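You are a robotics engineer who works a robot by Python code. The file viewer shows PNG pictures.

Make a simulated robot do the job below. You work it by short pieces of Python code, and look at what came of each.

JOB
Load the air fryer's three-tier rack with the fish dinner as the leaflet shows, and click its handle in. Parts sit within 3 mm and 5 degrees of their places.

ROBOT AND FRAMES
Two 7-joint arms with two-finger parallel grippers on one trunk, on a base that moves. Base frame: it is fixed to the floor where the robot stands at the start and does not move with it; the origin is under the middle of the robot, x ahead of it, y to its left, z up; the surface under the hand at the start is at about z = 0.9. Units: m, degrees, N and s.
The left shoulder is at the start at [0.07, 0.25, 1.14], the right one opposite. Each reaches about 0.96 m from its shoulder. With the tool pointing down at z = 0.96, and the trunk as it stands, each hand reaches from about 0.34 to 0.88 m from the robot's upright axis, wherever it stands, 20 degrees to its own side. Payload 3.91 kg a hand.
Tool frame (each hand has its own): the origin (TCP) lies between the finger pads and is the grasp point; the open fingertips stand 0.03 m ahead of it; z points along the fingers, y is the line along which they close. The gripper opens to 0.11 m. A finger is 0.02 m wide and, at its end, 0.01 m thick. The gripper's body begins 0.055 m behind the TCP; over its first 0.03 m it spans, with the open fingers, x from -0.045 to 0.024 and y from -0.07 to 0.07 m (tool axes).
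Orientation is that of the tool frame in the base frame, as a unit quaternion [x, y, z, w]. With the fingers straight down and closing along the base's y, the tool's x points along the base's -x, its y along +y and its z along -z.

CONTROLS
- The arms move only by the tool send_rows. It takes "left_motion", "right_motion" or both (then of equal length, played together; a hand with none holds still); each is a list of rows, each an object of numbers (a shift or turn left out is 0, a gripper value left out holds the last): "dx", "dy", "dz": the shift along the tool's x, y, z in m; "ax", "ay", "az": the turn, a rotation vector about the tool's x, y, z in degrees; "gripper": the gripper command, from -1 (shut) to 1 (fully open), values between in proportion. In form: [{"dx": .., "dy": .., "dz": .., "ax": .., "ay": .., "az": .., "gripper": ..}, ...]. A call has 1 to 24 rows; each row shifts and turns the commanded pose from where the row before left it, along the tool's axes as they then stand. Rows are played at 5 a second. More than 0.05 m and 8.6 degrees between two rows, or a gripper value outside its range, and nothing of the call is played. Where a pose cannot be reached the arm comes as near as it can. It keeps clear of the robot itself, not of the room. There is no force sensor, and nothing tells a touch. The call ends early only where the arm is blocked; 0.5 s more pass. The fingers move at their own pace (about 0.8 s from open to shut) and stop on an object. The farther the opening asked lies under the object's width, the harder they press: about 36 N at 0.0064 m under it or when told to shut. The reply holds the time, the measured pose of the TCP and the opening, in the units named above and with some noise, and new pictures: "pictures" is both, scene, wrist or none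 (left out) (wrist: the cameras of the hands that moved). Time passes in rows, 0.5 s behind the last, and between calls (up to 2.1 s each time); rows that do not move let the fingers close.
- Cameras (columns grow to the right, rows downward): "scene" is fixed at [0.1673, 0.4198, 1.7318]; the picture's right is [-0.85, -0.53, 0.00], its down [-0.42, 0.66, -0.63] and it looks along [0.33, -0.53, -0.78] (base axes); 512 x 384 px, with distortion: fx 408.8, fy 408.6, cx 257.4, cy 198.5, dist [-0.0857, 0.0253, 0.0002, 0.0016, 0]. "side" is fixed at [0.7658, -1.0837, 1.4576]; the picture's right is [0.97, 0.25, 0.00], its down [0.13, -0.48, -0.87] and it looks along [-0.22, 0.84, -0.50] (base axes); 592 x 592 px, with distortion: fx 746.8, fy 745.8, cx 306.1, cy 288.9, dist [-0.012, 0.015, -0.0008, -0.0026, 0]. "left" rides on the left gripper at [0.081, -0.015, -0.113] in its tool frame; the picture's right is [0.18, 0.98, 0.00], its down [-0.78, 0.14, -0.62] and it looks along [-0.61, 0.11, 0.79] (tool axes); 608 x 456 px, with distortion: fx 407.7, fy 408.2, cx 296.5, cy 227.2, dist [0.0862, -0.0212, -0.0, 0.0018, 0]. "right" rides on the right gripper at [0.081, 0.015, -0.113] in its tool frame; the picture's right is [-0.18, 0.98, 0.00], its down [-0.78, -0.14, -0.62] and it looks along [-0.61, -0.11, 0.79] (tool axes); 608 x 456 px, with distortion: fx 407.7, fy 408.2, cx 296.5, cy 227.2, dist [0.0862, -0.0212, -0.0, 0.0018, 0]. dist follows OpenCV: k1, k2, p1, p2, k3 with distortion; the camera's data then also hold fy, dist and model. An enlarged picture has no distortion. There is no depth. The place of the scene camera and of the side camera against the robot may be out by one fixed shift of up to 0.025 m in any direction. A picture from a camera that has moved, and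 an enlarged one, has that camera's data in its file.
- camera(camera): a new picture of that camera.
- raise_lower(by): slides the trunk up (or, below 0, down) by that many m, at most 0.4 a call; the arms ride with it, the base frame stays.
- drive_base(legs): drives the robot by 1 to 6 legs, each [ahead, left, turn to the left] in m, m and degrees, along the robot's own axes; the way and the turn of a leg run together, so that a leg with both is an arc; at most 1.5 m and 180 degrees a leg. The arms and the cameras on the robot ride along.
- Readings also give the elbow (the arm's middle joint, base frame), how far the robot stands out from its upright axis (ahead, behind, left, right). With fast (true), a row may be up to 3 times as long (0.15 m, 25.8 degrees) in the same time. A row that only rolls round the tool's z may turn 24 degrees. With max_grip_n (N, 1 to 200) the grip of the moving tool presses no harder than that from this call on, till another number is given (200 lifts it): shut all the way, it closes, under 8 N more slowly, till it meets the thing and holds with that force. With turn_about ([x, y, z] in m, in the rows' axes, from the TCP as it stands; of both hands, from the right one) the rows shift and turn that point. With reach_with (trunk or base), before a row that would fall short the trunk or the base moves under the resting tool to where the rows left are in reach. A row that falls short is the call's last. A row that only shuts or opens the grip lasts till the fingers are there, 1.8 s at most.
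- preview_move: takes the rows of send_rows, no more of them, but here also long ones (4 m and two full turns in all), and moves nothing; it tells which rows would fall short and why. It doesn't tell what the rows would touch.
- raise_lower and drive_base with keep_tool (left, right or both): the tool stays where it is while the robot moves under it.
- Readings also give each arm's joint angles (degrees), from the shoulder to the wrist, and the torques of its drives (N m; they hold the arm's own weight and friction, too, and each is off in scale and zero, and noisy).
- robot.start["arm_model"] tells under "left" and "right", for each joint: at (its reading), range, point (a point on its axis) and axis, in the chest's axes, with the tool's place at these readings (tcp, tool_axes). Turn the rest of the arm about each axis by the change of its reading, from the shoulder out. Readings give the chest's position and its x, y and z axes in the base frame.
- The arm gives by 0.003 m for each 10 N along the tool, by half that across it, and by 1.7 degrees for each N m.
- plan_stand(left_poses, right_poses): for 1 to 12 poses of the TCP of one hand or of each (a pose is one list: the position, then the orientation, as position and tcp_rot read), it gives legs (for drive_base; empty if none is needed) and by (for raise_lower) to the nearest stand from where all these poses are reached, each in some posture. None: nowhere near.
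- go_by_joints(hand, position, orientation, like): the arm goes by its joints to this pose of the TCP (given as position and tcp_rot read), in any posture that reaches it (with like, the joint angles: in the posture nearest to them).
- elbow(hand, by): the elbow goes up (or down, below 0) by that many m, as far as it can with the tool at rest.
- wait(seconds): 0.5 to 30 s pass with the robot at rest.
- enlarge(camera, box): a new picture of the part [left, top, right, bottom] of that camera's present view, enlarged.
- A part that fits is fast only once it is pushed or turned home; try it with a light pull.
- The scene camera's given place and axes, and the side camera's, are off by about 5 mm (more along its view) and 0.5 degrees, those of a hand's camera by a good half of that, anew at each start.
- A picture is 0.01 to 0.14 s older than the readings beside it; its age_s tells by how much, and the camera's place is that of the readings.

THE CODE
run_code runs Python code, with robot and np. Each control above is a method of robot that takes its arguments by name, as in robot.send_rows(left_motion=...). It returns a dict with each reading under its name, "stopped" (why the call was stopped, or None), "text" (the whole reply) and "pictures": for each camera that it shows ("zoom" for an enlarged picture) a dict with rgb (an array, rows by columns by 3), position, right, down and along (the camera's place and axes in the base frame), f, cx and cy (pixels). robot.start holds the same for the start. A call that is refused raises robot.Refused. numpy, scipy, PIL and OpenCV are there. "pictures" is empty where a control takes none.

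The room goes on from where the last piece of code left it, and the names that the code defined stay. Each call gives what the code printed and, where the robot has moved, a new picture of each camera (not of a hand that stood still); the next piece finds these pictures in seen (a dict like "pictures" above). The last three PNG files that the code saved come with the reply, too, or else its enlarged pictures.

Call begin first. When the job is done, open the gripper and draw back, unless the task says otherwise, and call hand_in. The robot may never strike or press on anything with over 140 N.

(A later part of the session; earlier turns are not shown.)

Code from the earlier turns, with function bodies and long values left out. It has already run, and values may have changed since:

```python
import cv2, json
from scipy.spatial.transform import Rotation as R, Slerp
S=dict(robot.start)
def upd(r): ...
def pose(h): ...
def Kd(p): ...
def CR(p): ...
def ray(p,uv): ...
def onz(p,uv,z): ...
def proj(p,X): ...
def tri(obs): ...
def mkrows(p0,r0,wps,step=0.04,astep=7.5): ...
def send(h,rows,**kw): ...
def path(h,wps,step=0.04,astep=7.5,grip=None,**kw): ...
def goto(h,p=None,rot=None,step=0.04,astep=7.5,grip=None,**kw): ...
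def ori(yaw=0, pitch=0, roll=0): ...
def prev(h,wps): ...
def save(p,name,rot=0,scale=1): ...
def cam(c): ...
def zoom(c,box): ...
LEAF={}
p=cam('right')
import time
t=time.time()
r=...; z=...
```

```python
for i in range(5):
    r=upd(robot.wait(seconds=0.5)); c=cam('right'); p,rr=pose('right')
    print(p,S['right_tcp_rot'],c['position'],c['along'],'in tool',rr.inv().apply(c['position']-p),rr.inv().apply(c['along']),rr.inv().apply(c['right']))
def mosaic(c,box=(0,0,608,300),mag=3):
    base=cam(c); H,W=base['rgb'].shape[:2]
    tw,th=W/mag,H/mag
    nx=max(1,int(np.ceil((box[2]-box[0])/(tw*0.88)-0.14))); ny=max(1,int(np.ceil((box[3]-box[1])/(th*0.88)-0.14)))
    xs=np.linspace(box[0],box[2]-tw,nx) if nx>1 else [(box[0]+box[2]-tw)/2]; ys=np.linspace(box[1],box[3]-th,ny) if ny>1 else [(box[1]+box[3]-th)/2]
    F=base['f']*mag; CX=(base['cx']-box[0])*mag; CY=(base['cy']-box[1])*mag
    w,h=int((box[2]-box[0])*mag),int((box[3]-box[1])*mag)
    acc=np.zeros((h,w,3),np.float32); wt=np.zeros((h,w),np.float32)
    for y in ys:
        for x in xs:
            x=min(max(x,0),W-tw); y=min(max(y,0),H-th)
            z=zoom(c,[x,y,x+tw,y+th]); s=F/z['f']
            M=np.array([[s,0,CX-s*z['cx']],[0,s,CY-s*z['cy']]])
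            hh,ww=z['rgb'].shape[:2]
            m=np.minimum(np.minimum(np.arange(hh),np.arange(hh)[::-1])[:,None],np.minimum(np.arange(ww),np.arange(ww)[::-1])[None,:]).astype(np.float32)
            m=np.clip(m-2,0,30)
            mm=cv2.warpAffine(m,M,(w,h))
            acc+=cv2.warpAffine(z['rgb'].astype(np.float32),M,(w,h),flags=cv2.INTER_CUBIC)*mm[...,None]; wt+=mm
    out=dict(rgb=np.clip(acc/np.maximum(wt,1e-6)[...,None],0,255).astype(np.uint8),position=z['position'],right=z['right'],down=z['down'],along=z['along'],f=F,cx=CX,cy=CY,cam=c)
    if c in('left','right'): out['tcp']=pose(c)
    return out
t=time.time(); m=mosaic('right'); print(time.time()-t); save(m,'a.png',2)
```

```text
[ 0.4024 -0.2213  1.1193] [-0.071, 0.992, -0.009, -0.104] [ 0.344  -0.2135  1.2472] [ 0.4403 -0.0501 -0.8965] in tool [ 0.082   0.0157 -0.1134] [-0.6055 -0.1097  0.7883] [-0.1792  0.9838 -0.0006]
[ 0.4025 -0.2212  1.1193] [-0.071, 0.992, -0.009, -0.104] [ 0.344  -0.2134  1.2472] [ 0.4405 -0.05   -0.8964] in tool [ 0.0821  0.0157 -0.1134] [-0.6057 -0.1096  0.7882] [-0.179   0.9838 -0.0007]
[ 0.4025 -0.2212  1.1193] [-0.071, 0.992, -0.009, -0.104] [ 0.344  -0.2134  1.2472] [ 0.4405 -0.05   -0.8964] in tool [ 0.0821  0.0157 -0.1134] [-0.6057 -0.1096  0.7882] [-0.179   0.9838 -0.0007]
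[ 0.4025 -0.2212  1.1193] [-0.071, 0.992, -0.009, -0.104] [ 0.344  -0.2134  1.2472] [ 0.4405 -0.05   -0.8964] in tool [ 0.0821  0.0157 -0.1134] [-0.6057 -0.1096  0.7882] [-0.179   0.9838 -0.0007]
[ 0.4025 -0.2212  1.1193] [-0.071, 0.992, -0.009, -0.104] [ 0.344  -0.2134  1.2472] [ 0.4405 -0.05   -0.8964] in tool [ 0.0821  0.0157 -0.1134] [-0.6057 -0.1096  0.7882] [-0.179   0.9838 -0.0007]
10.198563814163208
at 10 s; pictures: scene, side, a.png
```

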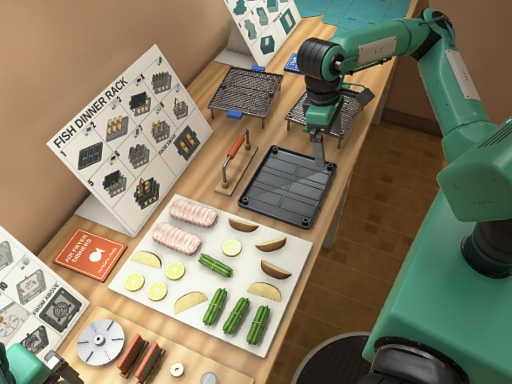

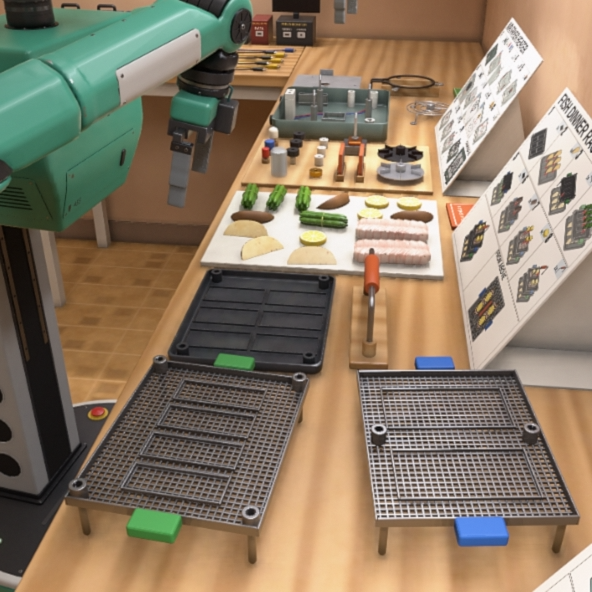

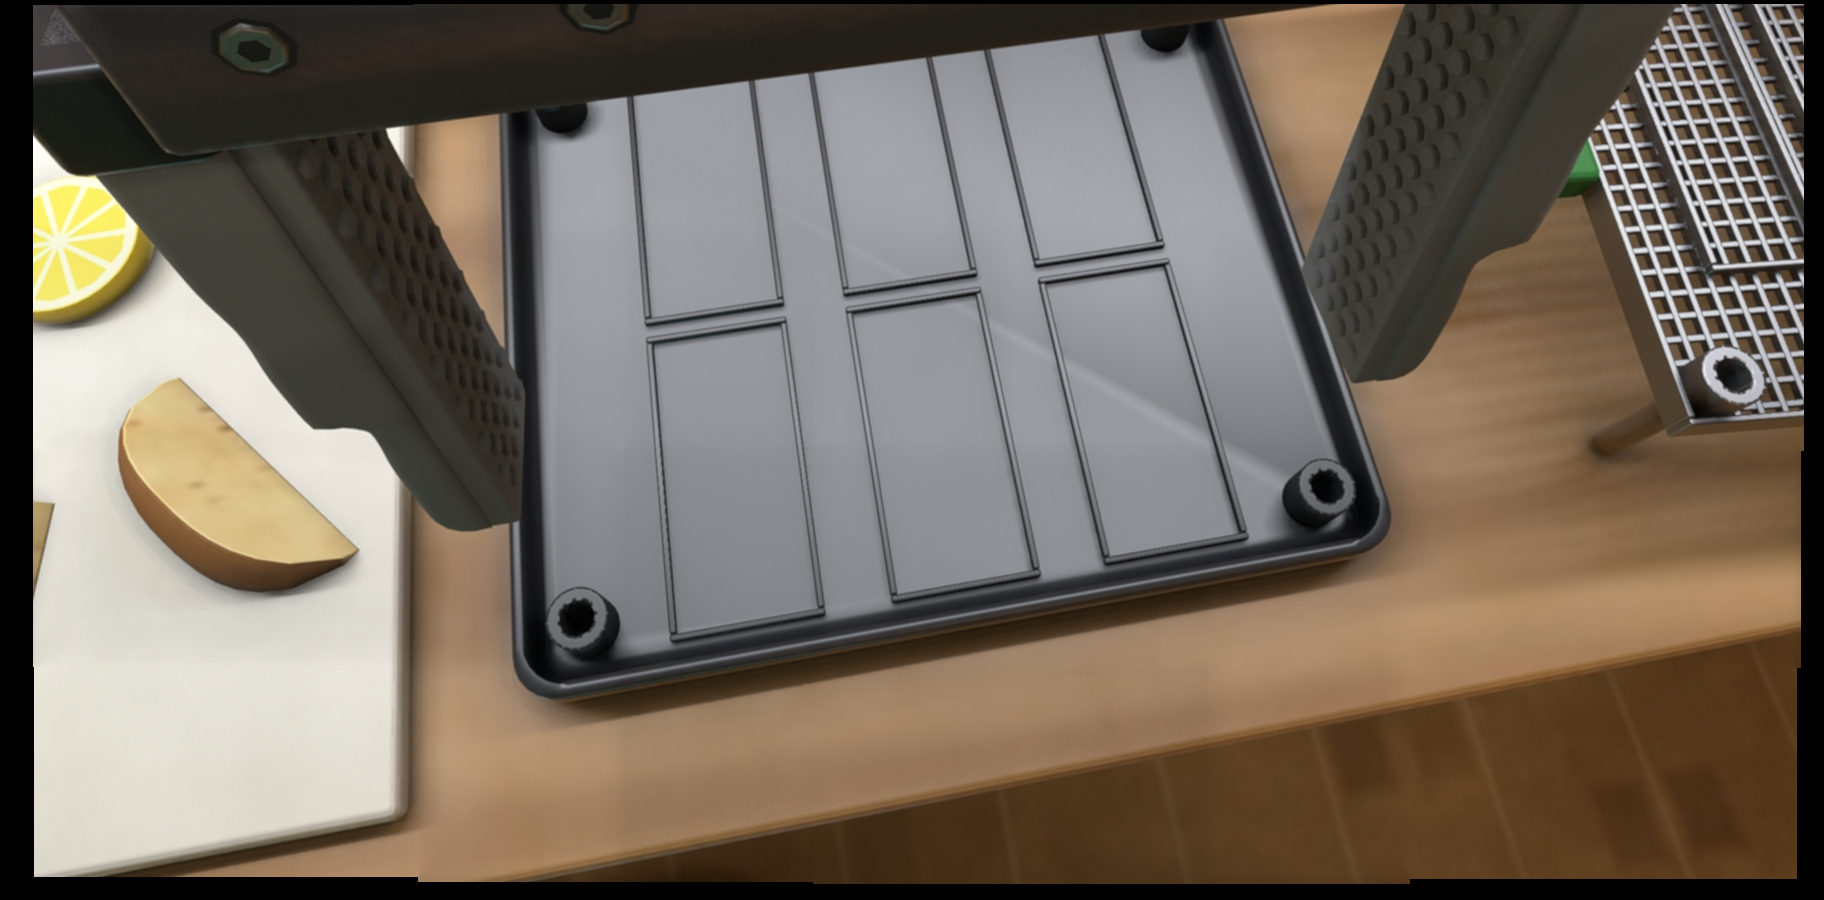

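```python
import pickle
V={}
V['r0']=m
CAMT={'right':(np.array([0.081,0.015,-0.113]),np.array([-0.6057,-0.1096,0.7882]),np.array([-0.78,-0.14,-0.62])),
      'left':(np.array([0.081,-0.015,-0.113]),np.array([-0.6057,0.1096,0.7882]),np.array([-0.78,0.14,-0.62]))}
def lookpose(h,T,yaw,pitch,dist,up=0.27):
    c,a,d=CAMT[h]; v=a-up*d; v=v/np.linalg.norm(v); r=ori(yaw,pitch)
    return np.array(T,float)-r.apply(c+v*dist),r
def settle(t=0.5): return upd(robot.wait(seconds=t))
def look(h,name,T,yaw,pitch,dist,mag=3,box=(0,0,608,300)):
    p,r=lookpose(h,T,yaw,pitch,dist)
    goto(h,p,r); settle()
    V[name]=mosaic(h,box,mag); pp,rr=pose(h)
    print(name,'cam in tool',rr.inv().apply(V[name]['position']-pp),rr.inv().apply(V[name]['along']),S[h+'_joint angles'])
    return V[name]
for y in (8,45,-40,-85,-130,-172):
    print(y,lookpose('right',[0.47,-0.15,0.9],y,-8,0.42)[0])
a=look('right','r1',[0.46,-0.21,0.9],8,-10,0.40); save(a,'a.png',2,0.8)
a=look('right','r2',[0.50,0.02,0.9],8,-10,0.46); save(a,'b.png',2)
```

```text
8 [ 0.4283 -0.1416  1.1825]
45 [ 0.4316 -0.1684  1.1825]
-40 [ 0.4483 -0.1134  1.1825]
-85 [ 0.4805 -0.1088  1.1825]
-130 [ 0.5066 -0.1283  1.1825]
-172 [ 0.5117 -0.1584  1.1825]
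right at [ 0.4324 -0.1992  1.1641] err mm [-0.1  1.8 -0.2] rot err [-0.1   0.11  0.18] w 0.1098
r1 cam in tool [ 0.0822  0.0147 -0.1127] [-0.6073 -0.1114  0.7867] [115.2, 47.1, -85.8, 114.8, -55.1, 107.2, -114.4]
right at [0.4604 0.0277 1.2224] err mm [ 1.3 -3.6 -0.3] rot err [ 0.11 -0.33 -0.41] w 0.1098
r2 cam in tool [ 0.0805  0.0146 -0.1124] [-0.6059 -0.1092  0.7882] [118.6, 13.6, -84.4, 90.5, -52.1, 103.6, -104.5]
at 15 s; pictures: scene, right, side, a.png, b.png
```

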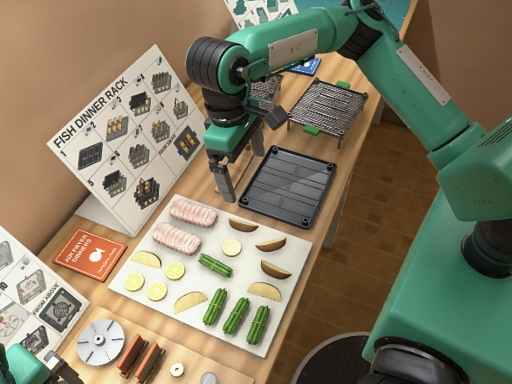

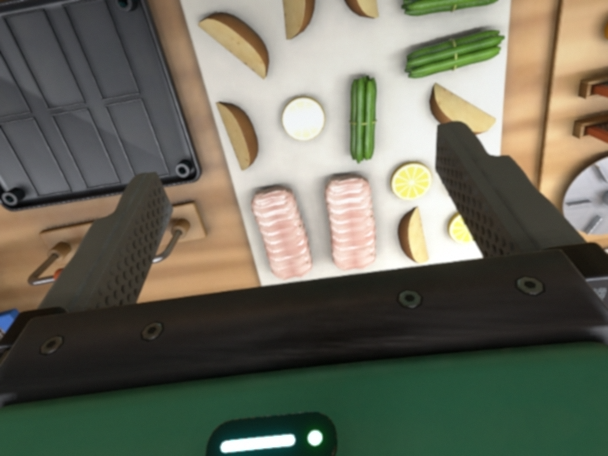

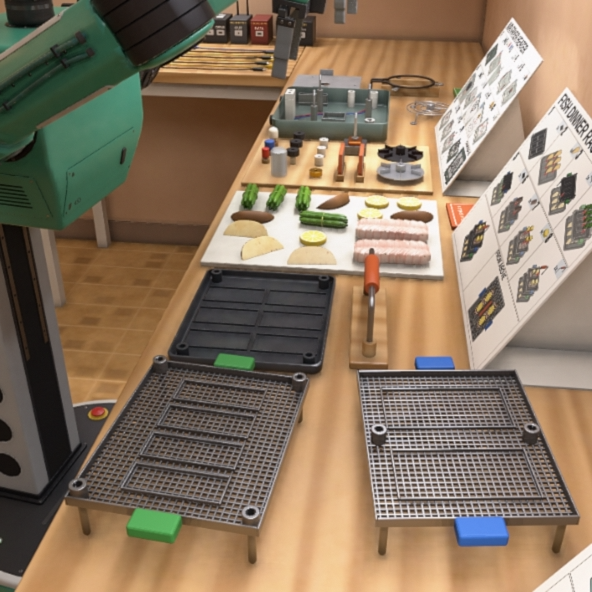

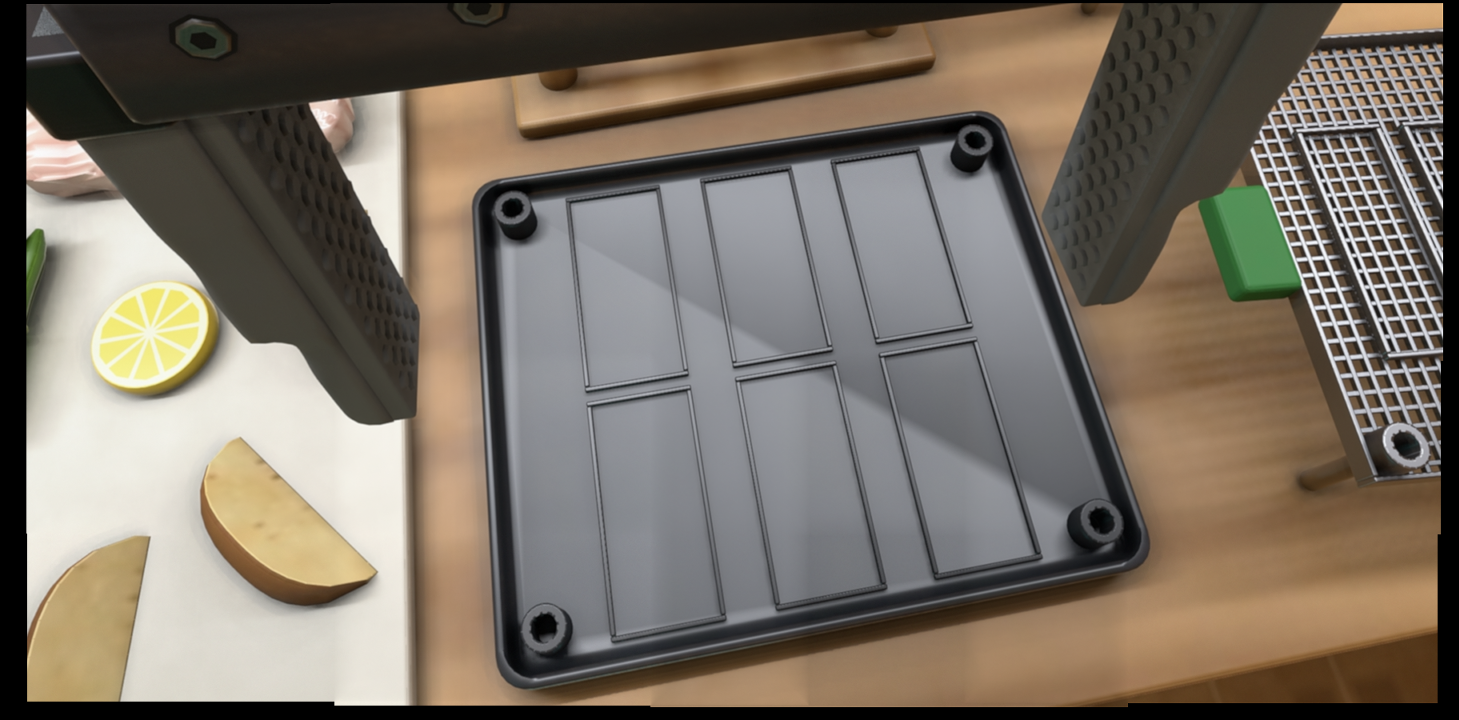

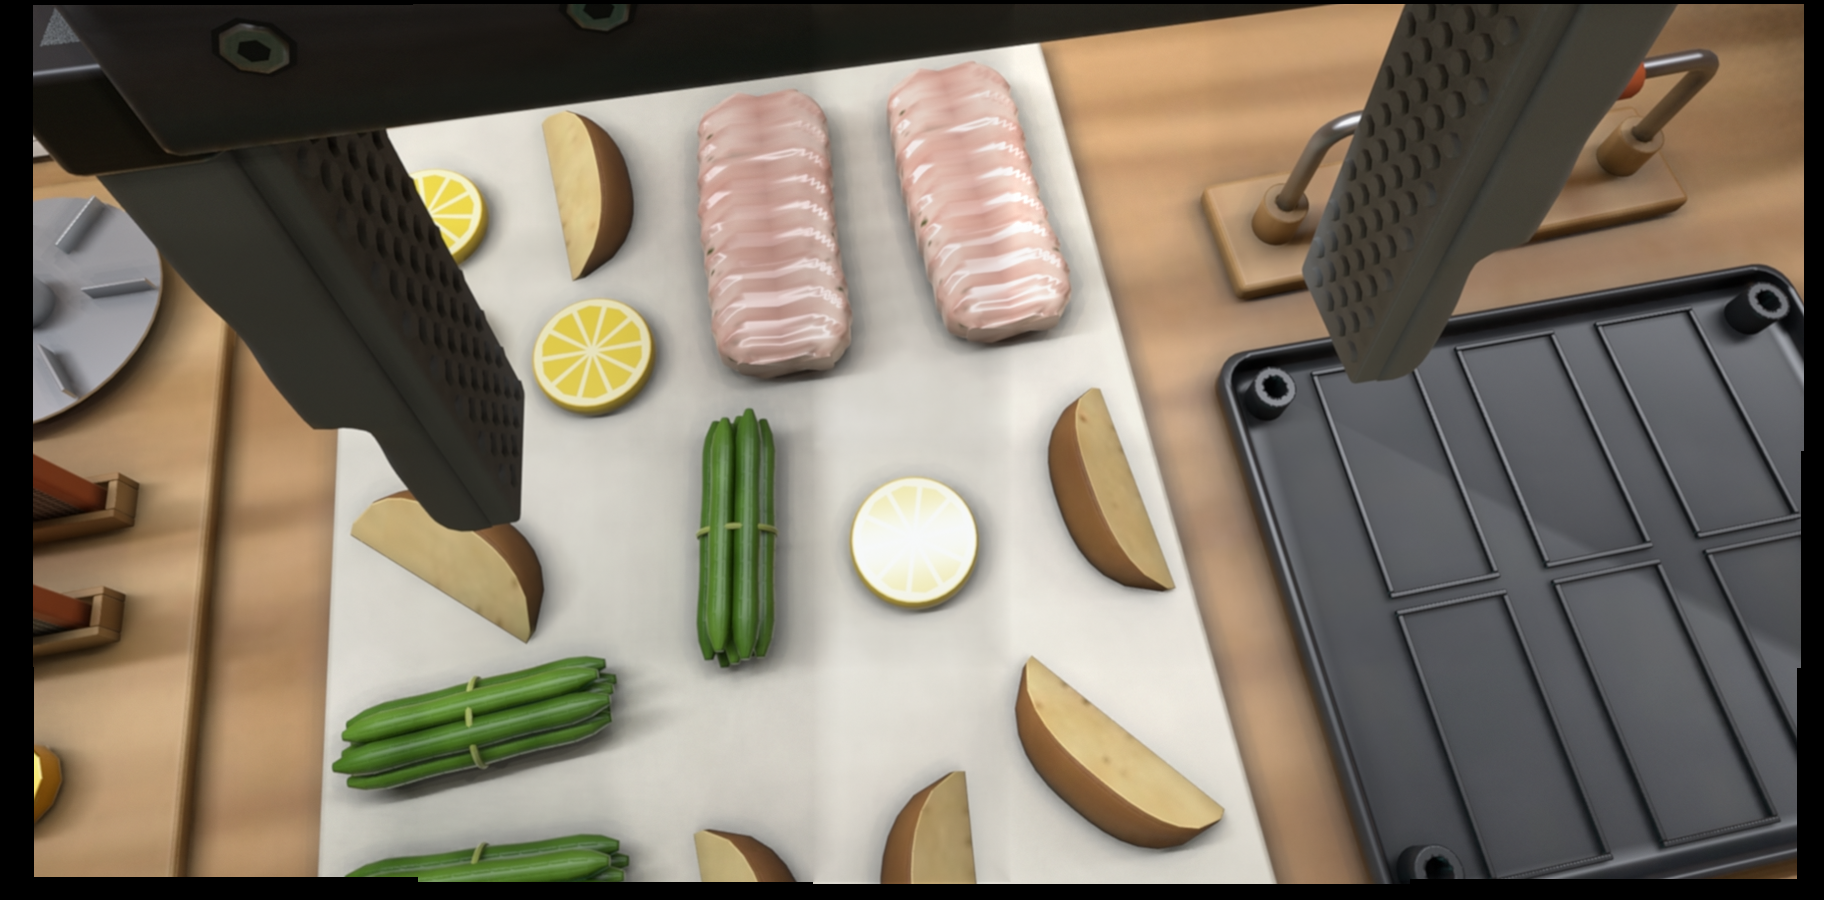

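```python
a=look('right','r3',[0.42,0.03,0.9],8,-12,0.40); save(a,'a.png',2,0.8)
a=look('right','r4',[0.47,-0.13,0.9],45,-8,0.42)
a=look('right','r5',[0.47,-0.13,0.9],-45,-8,0.40)
a=look('right','r6',[0.47,-0.13,0.9],-90,-8,0.42); save(a,'b.png',2,0.8)
a=look('right','r7',[0.47,-0.15,0.9],-172,0,0.40); save(a,'c.png',2,0.8)
```

```text
right at [0.4022 0.041  1.1675] err mm [0.5 0.7 2.5] rot err [0.04 0.2  0.18] w 0.1098
r3 cam in tool [ 0.0806  0.0167 -0.1121] [-0.6062 -0.1135  0.7873] [116.1, 13.5, -85.4, 101.7, -50.8, 96.0, -96.7]
right at [ 0.432  -0.1468  1.1798] err mm [ 0.4  1.6 -2.7] rot err [-0.33 -0.2  -0.07] w 0.1098
r4 cam in tool [ 0.0796  0.0153 -0.1122] [-0.604  -0.1078  0.7895] [118.3, 38.0, -86.3, 113.4, -56.6, 106.7, -145.2]
right at [ 0.452  -0.0987  1.1657] err mm [-2.1 -2.6  2.5] rot err [-0.01 -0.04 -0.42] w 0.1098
r5 cam in tool [ 0.0815  0.0169 -0.1115] [-0.6067 -0.1102  0.7874] [127.2, 35.6, -100.7, 110.9, -51.0, 86.6, -62.3]
right at [ 0.486  -0.0883  1.1845] err mm [1.9 1.5 2. ] rot err [ 0.03  0.26 -0.23] w 0.1098
r6 cam in tool [ 0.0813  0.0142 -0.1118] [-0.6061 -0.1118  0.7874] [135.1, 32.5, -109.6, 106.7, -49.2, 79.6, -24.0]
right at [ 0.5387 -0.1519  1.1521] err mm [-3.8  0.7 -3.7] rot err [0.   0.   0.02] w 0.1098
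r7 cam in tool [ 0.0813  0.0154 -0.1138] [-0.6066 -0.1096  0.7873] [140.5, 30.2, -126.3, 101.7, -49.3, 78.3, 45.1]
at 27 s; pictures: scene, right, side, a.png, b.png, c.png
```

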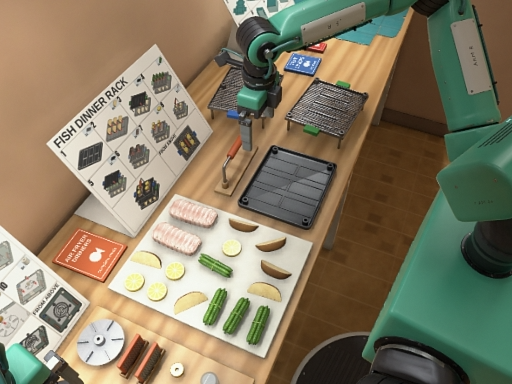

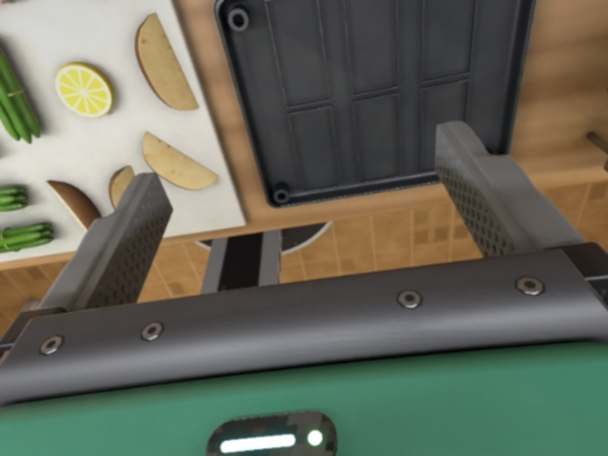

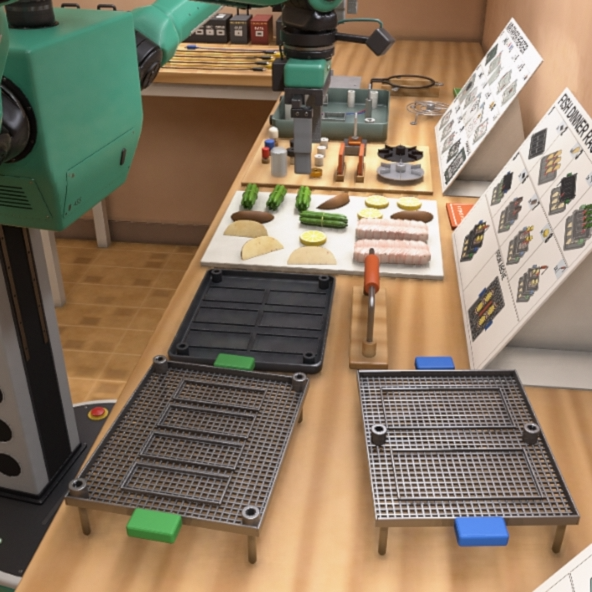

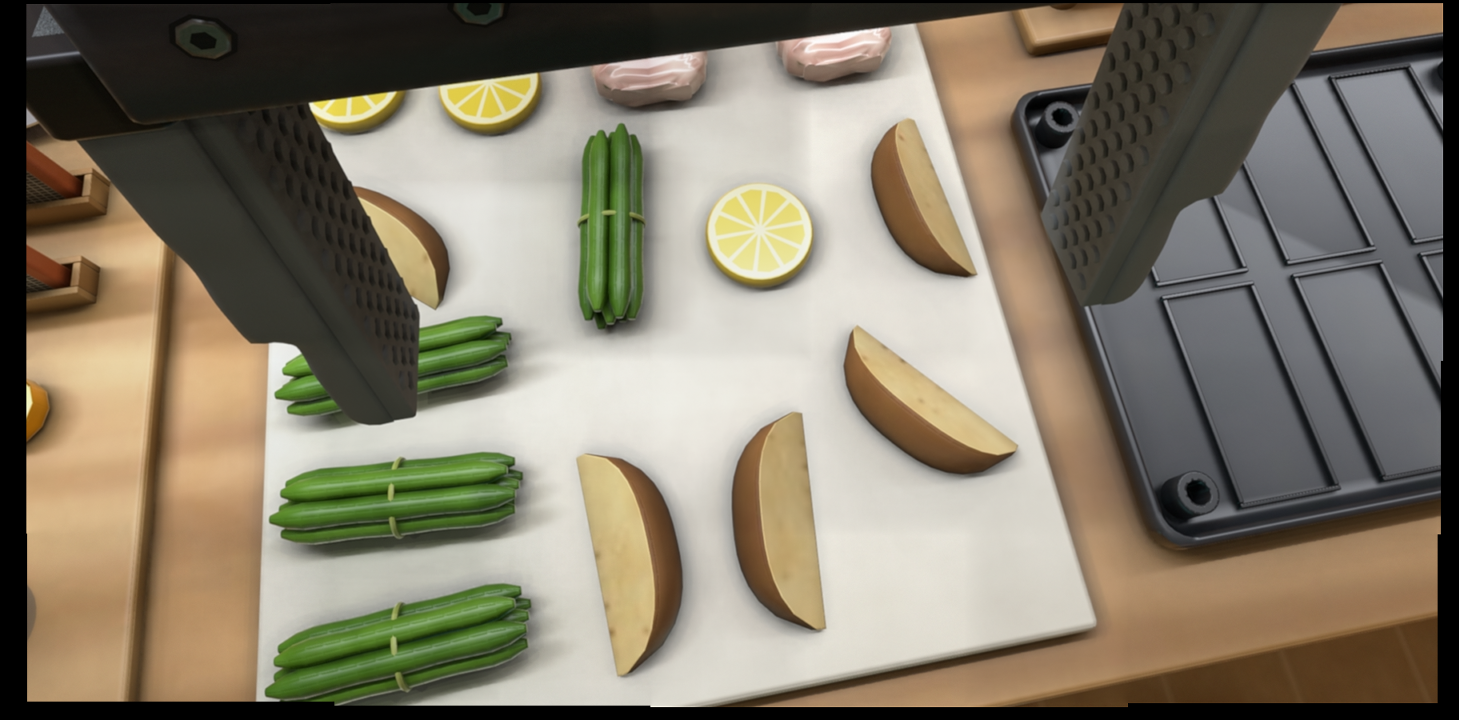

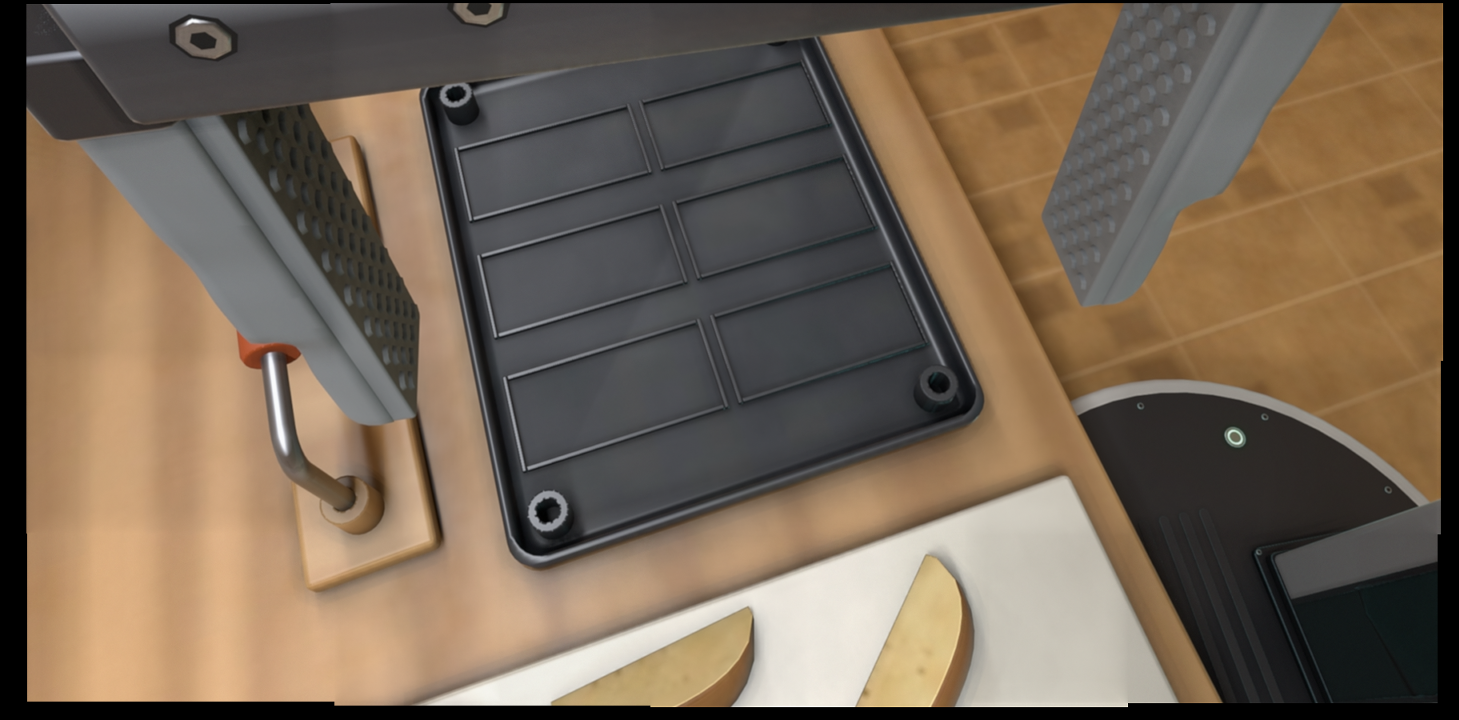

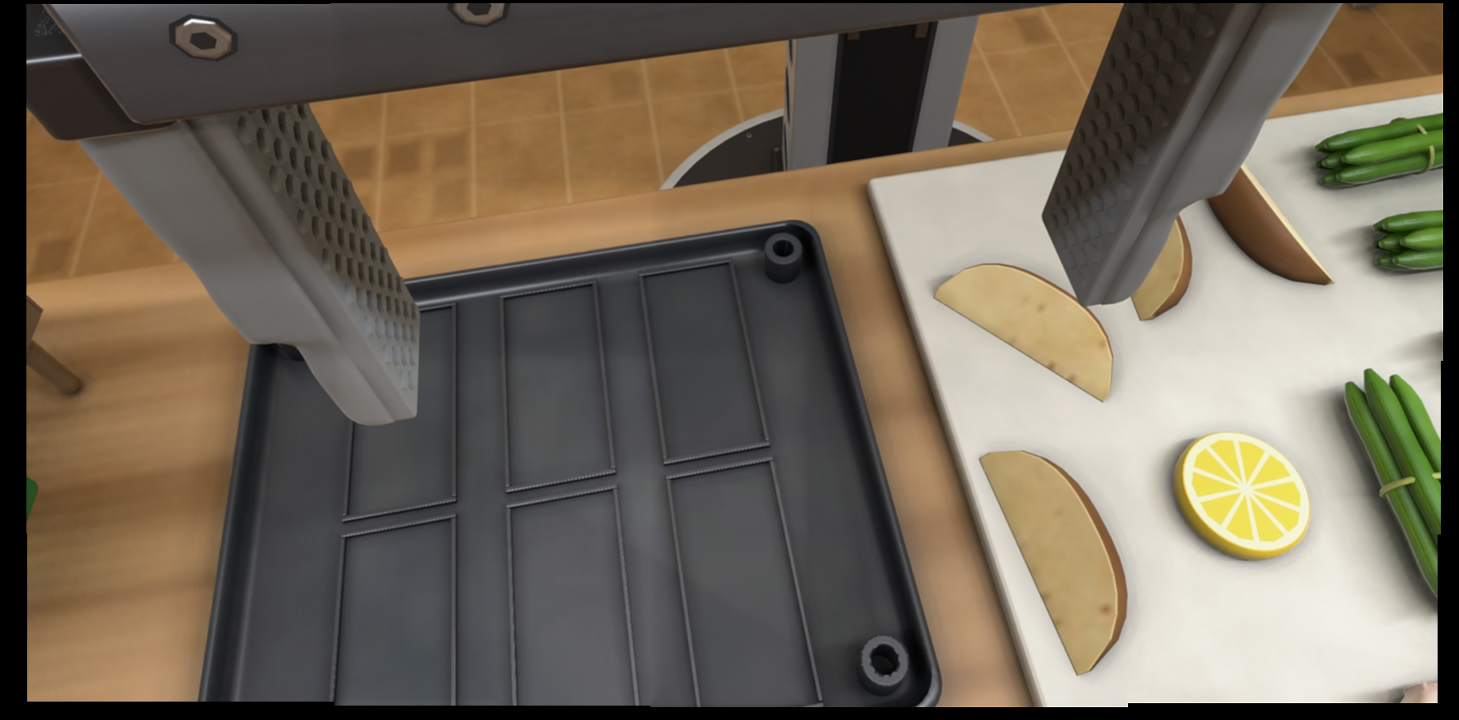

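```python
def dp(v,u,w,s=1.0):
    H,W=v['rgb'].shape[:2]
    return (W-1-((u+0.5)/s-0.5),H-1-((w+0.5)/s-0.5))
OBS={}
def ob(f,vn,u,w,s=1.0): OBS.setdefault(f,{})[vn]=dp(V[vn],u,w,s)
for f,u,w in [('NL',577,618),('NR',1325,486),('L1',58,242),('Af',180,379),('An',358,550)]: ob(f,'r0',u,w)
for f,u,w in [('FL',513,207),('FR',975,141),('NL',546,628),('NR',1101,521),('L1',150,334),('Af',240,438),('An',377,572)]: ob(f,'r1',u,w,.8)
for f,u,w in [('FL',1273,386),('FR',1766,301),('L1',914,540),('Af',1032,657),('An',1224,811),('Bf',1099,389),('Bn',1174,589)]: ob(f,'r2',u,w)
for f,u,w in [('FL',1059,118),('NL',1196,492),('L1',760,230),('Af',856,326),('An',1018,447),('Bf',912,119),('Bn',976,274)]: ob(f,'r3',u,w,.8)
for f,u,w in [('FR',456,95),('FL',548,510),('NL',938,383)]: ob(f,'r6',u,w,.8)
for f,u,w in [('NL',784,247),('FL',885,659),('L1',1246,488),('An',934,297),('Af',1104,402),('Bn',980,456),('Bf',1078,674)]: ob(f,'r7',u,w,.8)
PT={}
for f,o in OBS.items():
    X,e=tri([(V[k],uv) for k,uv in o.items()]); PT[f]=X; print(f,X,dict(zip(o,e)))
save(V['r4'],'a.png',2,0.8);save(V['r5'],'b.png',2,0.8)
```

```text
NL [ 0.3916 -0.1345  0.919 ] {'r0': 0.0027, 'r1': 0.0033, 'r3': 0.0011, 'r6': 0.0027, 'r7': 0.0039}
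NR [ 0.4206 -0.3344  0.925 ] {'r0': 0.0004, 'r1': 0.0004}
L1 [0.5018 0.0244 0.9177] {'r0': 0.0025, 'r1': 0.0025, 'r2': 0.0007, 'r3': 0.0009, 'r7': 0.0048}
Af [ 0.4627 -0.0143  0.9084] {'r0': 0.0026, 'r1': 0.0023, 'r2': 0.0014, 'r3': 0.0012, 'r7': 0.005}
An [ 0.4129 -0.073   0.9093] {'r0': 0.0021, 'r1': 0.002, 'r2': 0.0011, 'r3': 0.0009, 'r7': 0.0045}
FL [ 0.5521 -0.1108  0.9202] {'r1': 0.0037, 'r2': 0.002, 'r3': 0.0013, 'r6': 0.0026, 'r7': 0.0026}
FR [ 0.5808 -0.3118  0.9196] {'r1': 0.0019, 'r2': 0.0026, 'r6': 0.004}
Bf [ 0.5569 -0.046   0.9141] {'r2': 0.0018, 'r3': 0.0011, 'r7': 0.0013}
Bn [ 0.4827 -0.0645  0.9147] {'r2': 0.0016, 'r3': 0.0009, 'r7': 0.0013}
at 27 s; pictures: a.png, b.png
```

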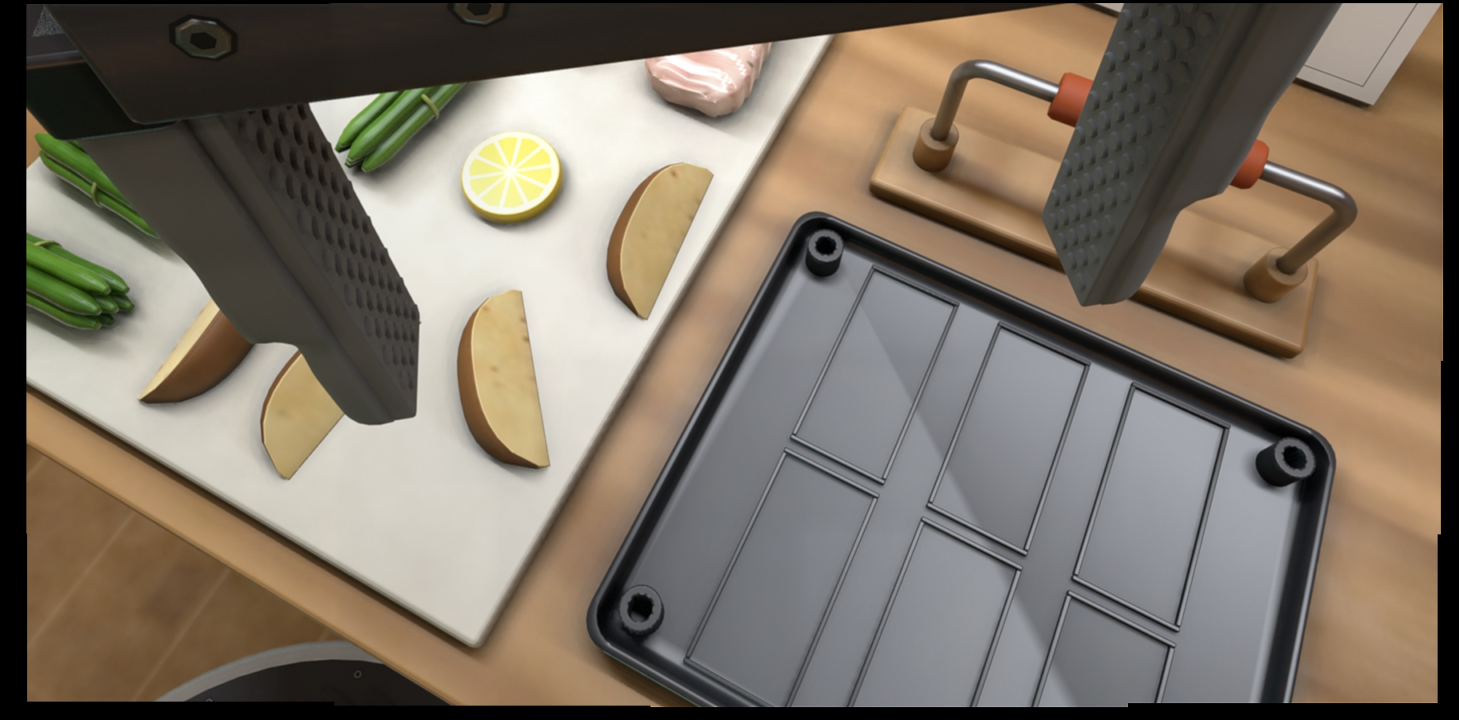

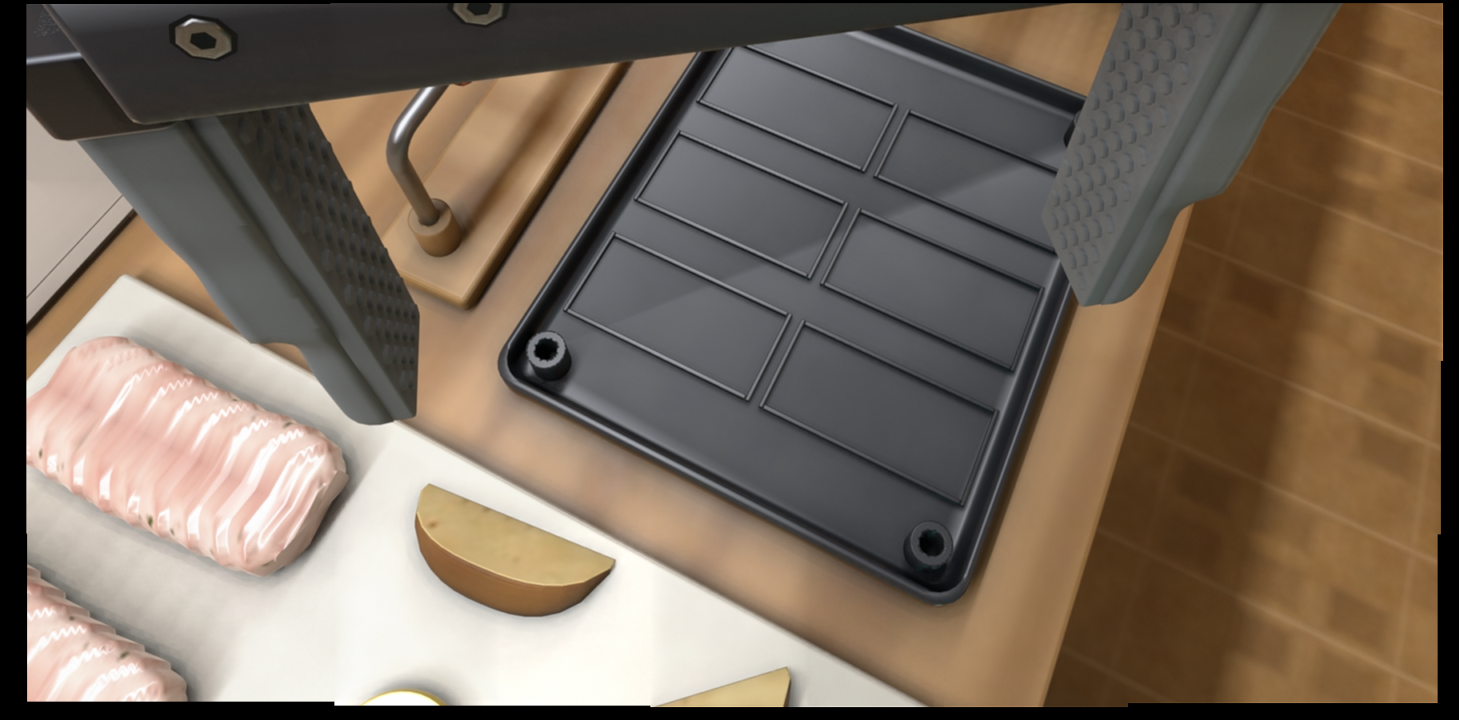

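```python
for f,u,w in [('FL',825,244),('FR',1293,457),('NL',640,607),('L1',511,172),('Af',522,291),('An',549,466),('Bf',713,172),('Bn',647,319)]: ob(f,'r4',u,w,.8)
for f,u,w in [('FL',546,348),('NL',929,542),('Bf',429,484),('Bn',615,560),('Af',788,667)]: ob(f,'r5',u,w,.8)
from scipy.optimize import least_squares
CAL={'right':np.zeros(7),'left':np.zeros(7)}
def corr(v,c=None,dv=None):
    c=CAL.get(v.get('cam'),np.zeros(7)) if c is None else c
    M=CR(v); U,_,Vt=np.linalg.svd(M); M=U@Vt
    pos=np.array(v['position'],float)+M@c[:3]; M2=M@R.from_rotvec(c[3:6]).as_matrix()
    if dv is not None: pos=pos+dv[:3]; M2=R.from_rotvec(dv[3:6]).as_matrix()@M2
    o=dict(v); o.update(position=pos,right=M2[:,0],down=M2[:,1],along=M2[:,2],f=v['f']*(1+c[6]),cam=None)
    if 'fy' in v: o['fy']=v['fy']*(1+c[6])
    return o
def pj(v,X):
    Xc=(np.array(X,float).reshape(-1,3)-v['position'])@CR(v)
    return np.c_[v['f']*Xc[:,0]/Xc[:,2]+v['cx'],v['f']*Xc[:,1]/Xc[:,2]+v['cy']]
def BA(sp=0.0005,sr=0.001,spx=1.5,sf=1e-5,verbose=True):
    fs=[f for f in OBS if len(OBS[f])>1]; vs=sorted({k for f in fs for k in OBS[f]})
    for f in fs:
        if f not in PT: PT[f]=tri([(V[k],uv) for k,uv in OBS[f].items()])[0]
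    x0=np.r_[CAL['right'],CAL['left'],np.zeros(6*len(vs)),np.concatenate([PT[f] for f in fs])]
    def un(x): return {'right':x[:7],'left':x[7:14]},x[14:14+6*len(vs)].reshape(-1,6),x[14+6*len(vs):].reshape(-1,3)
    def res(x):
        c,dv,X=un(x); vv={k:corr(V[k],c[V[k]['cam']],dv[i]) for i,k in enumerate(vs)}
        r=[(pj(vv[k],X[j])[0]-uv)/spx for j,f in enumerate(fs) for k,uv in OBS[f].items()]
        pr=np.array([.003]*3+[.006]*3+[sf])
        return np.r_[np.concatenate(r),(dv/np.array([sp]*3+[sr]*3)).ravel(),c['right']/pr,c['left']/pr]
    s=least_squares(res,x0,x_scale=1e-3); c,dv,X=un(s.x)
    n=sum(len(OBS[f]) for f in fs)
    cov=np.linalg.inv(s.jac.T@s.jac); sd_=np.sqrt(np.diag(cov))
    if verbose:
        print('rms px',np.sqrt(np.mean((s.fun[:2*n]*spx)**2)),'cost',2*s.cost,'dof',2*n-3*len(fs))
        for h,o in(('right',0),('left',7)): print(h,c[h][:3]*1000,np.degrees(c[h][3:6]),c[h][6],'sd',sd_[o:o+3]*1000,np.degrees(sd_[o+3:o+6]))
        for i,k in enumerate(vs): print(k,np.round(dv[i,:3]*1000,2),np.round(np.degrees(dv[i,3:]),3))
        for j,f in enumerate(fs): print(f,X[j])
    return c,dict(zip(vs,dv)),dict(zip(fs,X))
_=BA(1e-6,1e-6); _=BA(0.0007,0.002); _=BA(1e-6,1e-6,sf=0.01)
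```

```text
rms px 23.448137231914945 cost 24219.876600636995 dof 71
right [ 20.4027 -26.7393  31.6984] [-0.2369 -2.0028 -0.2533] 7.047648039215528e-07 sd [0.7401 1.1046 1.4109] [0.126  0.1015 0.0499]
left [-0. -0.  0.] [-0. -0.  0.] -4.5594488120477e-22 sd [3. 3. 3.] [0.3438 0.3438 0.3438]
r0 [ 0. -0. -0.] [-0. -0. -0.]
r1 [-0. -0. -0.] [-0.  0. -0.]
r2 [ 0.  0. -0.] [0. 0. 0.]
r3 [ 0. -0.  0.] [-0. -0.  0.]
r4 [-0.  0. -0.] [-0.  0.  0.]
r5 [0. 0. 0.] [ 0. -0. -0.]
r6 [-0. -0.  0.] [-0.  0. -0.]
r7 [-0.  0.  0.] [0. 0. 0.]
NL [ 0.3873 -0.1311  0.87  ]
NR [ 0.413  -0.3307  0.8805]
L1 [0.4983 0.0286 0.8678]
Af [ 0.448  -0.0251  0.8789]
An [ 0.4067 -0.07    0.8642]
FL [ 0.5527 -0.1104  0.8691]
FR [ 0.5793 -0.3147  0.8754]
Bf [ 0.5574 -0.0451  0.8603]
Bn [ 0.4807 -0.0634  0.861 ]
rms px 20.429384967046857 cost 19715.908739766157 dof 71
right [ 14.7971 -21.0543  -1.5274] [-1.3743 -1.3348 -0.4456] 4.221392325598879e-07 sd [1.0463 1.8645 2.5325] [0.1738 0.1504 0.1817]
left [ 0.  0. -0.] [0. 0. 0.] 1.5876409824882355e-21 sd [3. 3. 3.] [0.3438 0.3438 0.3438]
r0 [-0.4  -2.93 -0.51] [-0.44  -0.001  0.081]
r1 [-0.57 -1.64 -0.31] [-0.35  -0.075  0.234]
r2 [-0.5  -1.47 -1.36] [0.324 0.205 0.784]
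r3 [-0.61 -2.1  -3.85] [0.283 0.091 0.394]
r4 [-1.07  0.32 -0.33] [-0.094  0.001  0.472]
r5 [7.12 7.4  5.41] [ 0.315 -0.252 -3.096]
r6 [-1.38 -0.35  1.4 ] [-0.354  0.109 -0.361]
r7 [-2.6   0.77 -0.45] [0.368 0.175 1.438]
NL [ 0.3845 -0.1324  0.8903]
NR [ 0.4133 -0.34    0.9037]
L1 [0.4957 0.0304 0.8956]
Af [ 0.4466 -0.0217  0.9027]
An [ 0.4042 -0.0711  0.8887]
FL [ 0.5542 -0.109   0.8958]
FR [ 0.5824 -0.3178  0.9019]
Bf [ 0.5588 -0.0416  0.8896]
Bn [ 0.4811 -0.0605  0.8869]
rms px 22.878494100825627 cost 23274.655911298367 dof 71
right [ 28.1731 -31.4895 -11.4663] [-0.1273 -2.7715 -0.004 ] 0.14084758011138784 sd [0.9019 1.188  2.0417] [0.1274 0.109  0.0503]
left [-0. -0.  0.] [ 0.  0. -0.] 5.963018262580434e-13 sd [3. 3. 3.] [0.3438 0.3438 0.3438]
r0 [ 0. -0. -0.] [-0. -0. -0.]
r1 [-0. -0. -0.] [-0.  0. -0.]
r2 [-0. -0. -0.] [-0.  0.  0.]
r3 [ 0. -0.  0.] [-0. -0.  0.]
r4 [-0.  0. -0.] [0. 0. 0.]
r5 [0. 0. 0.] [ 0. -0. -0.]
r6 [-0. -0.  0.] [-0.  0. -0.]
r7 [-0.  0.  0.] [0. 0. 0.]
NL [ 0.3861 -0.1302  0.859 ]
NR [ 0.4118 -0.3335  0.8644]
L1 [0.4993 0.0277 0.8572]
Af [ 0.4476 -0.0238  0.8706]
An [ 0.4061 -0.069   0.8546]
FL [ 0.5538 -0.1112  0.8552]
FR [ 0.5785 -0.3144  0.8616]
Bf [ 0.559  -0.0454  0.8469]
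Bn [ 0.4811 -0.0633  0.8501]
at 27 s; pictures: none, as the robot has not moved
```

```python
del OBS['Af']['r5']; ob('An','r5',788,667,.8)
_=BA(1e-6,1e-6); _=BA(0.0007,0.002); _=BA(1e-6,1e-6,sf=0.01)
```

```text
rms px 1.6654832640440425 cost 134.6272555499594 dof 71
right [-2.7634  1.6752 -8.3508] [-0.1442  0.7126  0.2247] -1.7233566916493376e-08 sd [0.7376 1.1162 1.4199] [0.1277 0.1006 0.0491]
left [-0. -0. -0.] [ 0.  0. -0.] 2.8246655694222323e-20 sd [3. 3. 3.] [0.3438 0.3438 0.3438]
r0 [-0.  0. -0.] [0. 0. 0.]
r1 [0. 0. 0.] [ 0. -0. -0.]
r2 [ 0.  0. -0.] [ 0. -0.  0.]
r3 [-0. -0.  0.] [-0. -0. -0.]
r4 [-0. -0. -0.] [-0.  0.  0.]
r5 [-0. -0.  0.] [-0.  0. -0.]
r6 [ 0.  0. -0.] [ 0. -0.  0.]
r7 [ 0.  0. -0.] [ 0. -0.  0.]
NL [ 0.3918 -0.1332  0.9222]
NR [ 0.4194 -0.332   0.9323]
L1 [0.5019 0.0275 0.9236]
Af [ 0.4626 -0.0114  0.9136]
An [ 0.4124 -0.0705  0.9136]
FL [ 0.554  -0.1094  0.9233]
FR [ 0.5833 -0.3114  0.9224]
Bf [ 0.5589 -0.0445  0.9146]
Bn [ 0.4835 -0.0636  0.9148]
rms px 0.7396293819471047 cost 33.347776944519445 dof 71
right [-0.45   -1.1751 -1.7601] [-0.0198  0.4098  0.1619] -1.1122223152449455e-08 sd [0.9958 1.8423 2.5328] [0.1792 0.15   0.1838]
left [ 0. -0. -0.] [-0. -0.  0.] 5.588185874527433e-22 sd [3. 3. 3.] [0.3438 0.3438 0.3438]
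r0 [-0.15  0.11  0.03] [0.026 0.022 0.006]
r1 [ 0.23  0.45 -0.31] [ 0.043 -0.02  -0.02 ]
r2 [ 0.18  0.25 -0.09] [ 0.085 -0.028 -0.066]
r3 [ 0.06 -0.17  0.04] [-0.056 -0.028 -0.023]
r4 [-0.21 -0.17  0.12] [-0.003  0.046  0.027]
r5 [-0.47 -0.56  0.47] [-0.108  0.067 -0.025]
r6 [0.13 0.02 0.13] [-0.017 -0.027  0.025]
r7 [ 0.24  0.07 -0.39] [ 0.001 -0.068  0.083]
NL [ 0.3915 -0.1334  0.9159]
NR [ 0.4203 -0.334   0.9183]
L1 [0.5017 0.0273 0.9159]
Af [ 0.4623 -0.0116  0.9062]
An [ 0.412  -0.0707  0.9068]
FL [ 0.5536 -0.1098  0.9162]
FR [ 0.583  -0.3117  0.915 ]
Bf [ 0.5585 -0.0452  0.9073]
Bn [ 0.4831 -0.0641  0.9074]
rms px 1.6715311615521347 cost 133.9835726111623 dof 71
right [-2.846   1.7482 -7.2376] [-0.1577  0.7266  0.2199] -0.003729460006201901 sd [0.7411 1.1181 1.9877] [0.1288 0.1019 0.0495]
left [ 0. -0.  0.] [ 0.  0. -0.] -7.431621136437023e-15 sd [3. 3. 3.] [0.3438 0.3438 0.3438]
r0 [-0.  0. -0.] [0. 0. 0.]
r1 [0. 0. 0.] [ 0. -0. -0.]
r2 [ 0.  0. -0.] [ 0. -0.  0.]
r3 [-0. -0.  0.] [-0.  0. -0.]
r4 [-0. -0. -0.] [-0.  0. -0.]
r5 [-0. -0.  0.] [-0.  0. -0.]
r6 [ 0.  0. -0.] [ 0. -0.  0.]
r7 [ 0.  0. -0.] [ 0. -0.  0.]
NL [ 0.3919 -0.1332  0.9225]
NR [ 0.4194 -0.332   0.9327]
L1 [0.5019 0.0275 0.9239]
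Af [ 0.4625 -0.0114  0.9139]
An [ 0.4124 -0.0705  0.9138]
FL [ 0.5539 -0.1093  0.9237]
FR [ 0.5833 -0.3114  0.9229]
Bf [ 0.5589 -0.0445  0.915 ]
Bn [ 0.4835 -0.0636  0.9151]
at 27 s; pictures: none, as the robot has not moved
```

```python
c,dv,X=BA(0.0005,0.001,verbose=False); CAL['right']=c['right']; PT.update(X)
T=[]
def rec(tag):
    settle(); z=zoom('right',[40,50,142,126]); p,rr=pose('right'); T.append((tag,p,rr,z))
rec('start')
for i,row in enumerate([dict(dx=0),dict(dx=0),dict(dx=0),dict(dx=.003),dict(dx=-.003),dict(dx=.003),dict(dx=-.003),dict(dy=.003),dict(dy=-.003),dict(dx=0.001),dict(dx=0.001),dict(dx=-0.002)]):
    send('right',[row]); rec(str(row))
r0=T[0][2]
g0=cv2.cvtColor(T[0][3]['rgb'],cv2.COLOR_RGB2GRAY)
u0=proj(corr(dict(T[0][3],cam='right')),PT['L1'])[0]; a,b=int(u0[0]),int(u0[1]); tp=g0[b-90:b+90,a-90:a+90]
for tag,p,rr,z in T:
    g=cv2.cvtColor(z['rgb'],cv2.COLOR_RGB2GRAY); res=cv2.matchTemplate(g,tp,cv2.TM_CCOEFF_NORMED); _,mx,_,l=cv2.minMaxLoc(res)
    u=proj(corr(dict(z,cam='right')),PT['L1'])[0]
    print(tag.ljust(16),'tcp',np.round(r0.inv().apply(p-T[0][1])*1000,1),'cam',np.round(r0.inv().apply(z['position']-T[0][3]['position'])*1000,1),'img',np.array(l)+90-[a,b],'pred',np.round(u-u0,1),round(mx,2))
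save(z,'a.png')
```

```text
start            tcp [0. 0. 0.] cam [0. 0. 0.] img [0 0] pred [0. 0.] 1.0
{'dx': 0}        tcp [ 0.  -0.1  0. ] cam [ 0.  -0.1  0. ] img [0 0] pred [0.4 0. ] 1.0
{'dx': 0}        tcp [0. 0. 0.] cam [0. 0. 0.] img [0 0] pred [-0.   0.1] 0.99
{'dx': 0}        tcp [0. 0. 0.] cam [0. 0. 0.] img [0 0] pred [0. 0.] 1.0
{'dx': 0.003}    tcp [3.5 1.8 0.3] cam [3.8 0.  1.1] img [ 7 25] pred [ 7.3 37. ] 0.99
{'dx': -0.003}   tcp [ 1.1  1.  -1.6] cam [ 1.  -0.1  0.8] img [0 5] pred [-1.1 11.9] 0.99
{'dx': 0.003}    tcp [ 5.3  1.7 -1.1] cam [3.9 0.7 0.9] img [10 26] pred [ 5.  32.5] 0.99
{'dx': -0.003}   tcp [ 1.8  0.3 -1.7] cam [ 1.4 -0.6 -0.4] img [8 8] pred [ 2.7 12.4] 0.99
{'dy': 0.003}    tcp [ 3.   3.4 -0.8] cam [1.9 2.  0.2] img [-13  13] pred [-9.3 19.2] 0.99
{'dy': -0.003}   tcp [ 2.7  1.5 -2.7] cam [ 1.4 -0.5 -0.9] img [6 5] pred [9.4 9.2] 0.99
{'dx': 0.001}    tcp [ 2.8  0.9 -2.7] cam [ 0.6 -1.  -0.3] img [9 8] pred [5.4 2.1] 0.99
{'dx': 0.001}    tcp [ 4.1  2.3 -2.5] cam [ 3.3 -0.6 -0.4] img [11 16] pred [ 8.5 21.7] 0.99
{'dx': -0.002}   tcp [ 3.5  1.7 -2.6] cam [ 2.2 -0.5 -0.5] img [6 7] pred [13.6 16.6] 0.99
at 40 s; pictures: scene, side, a.png
```

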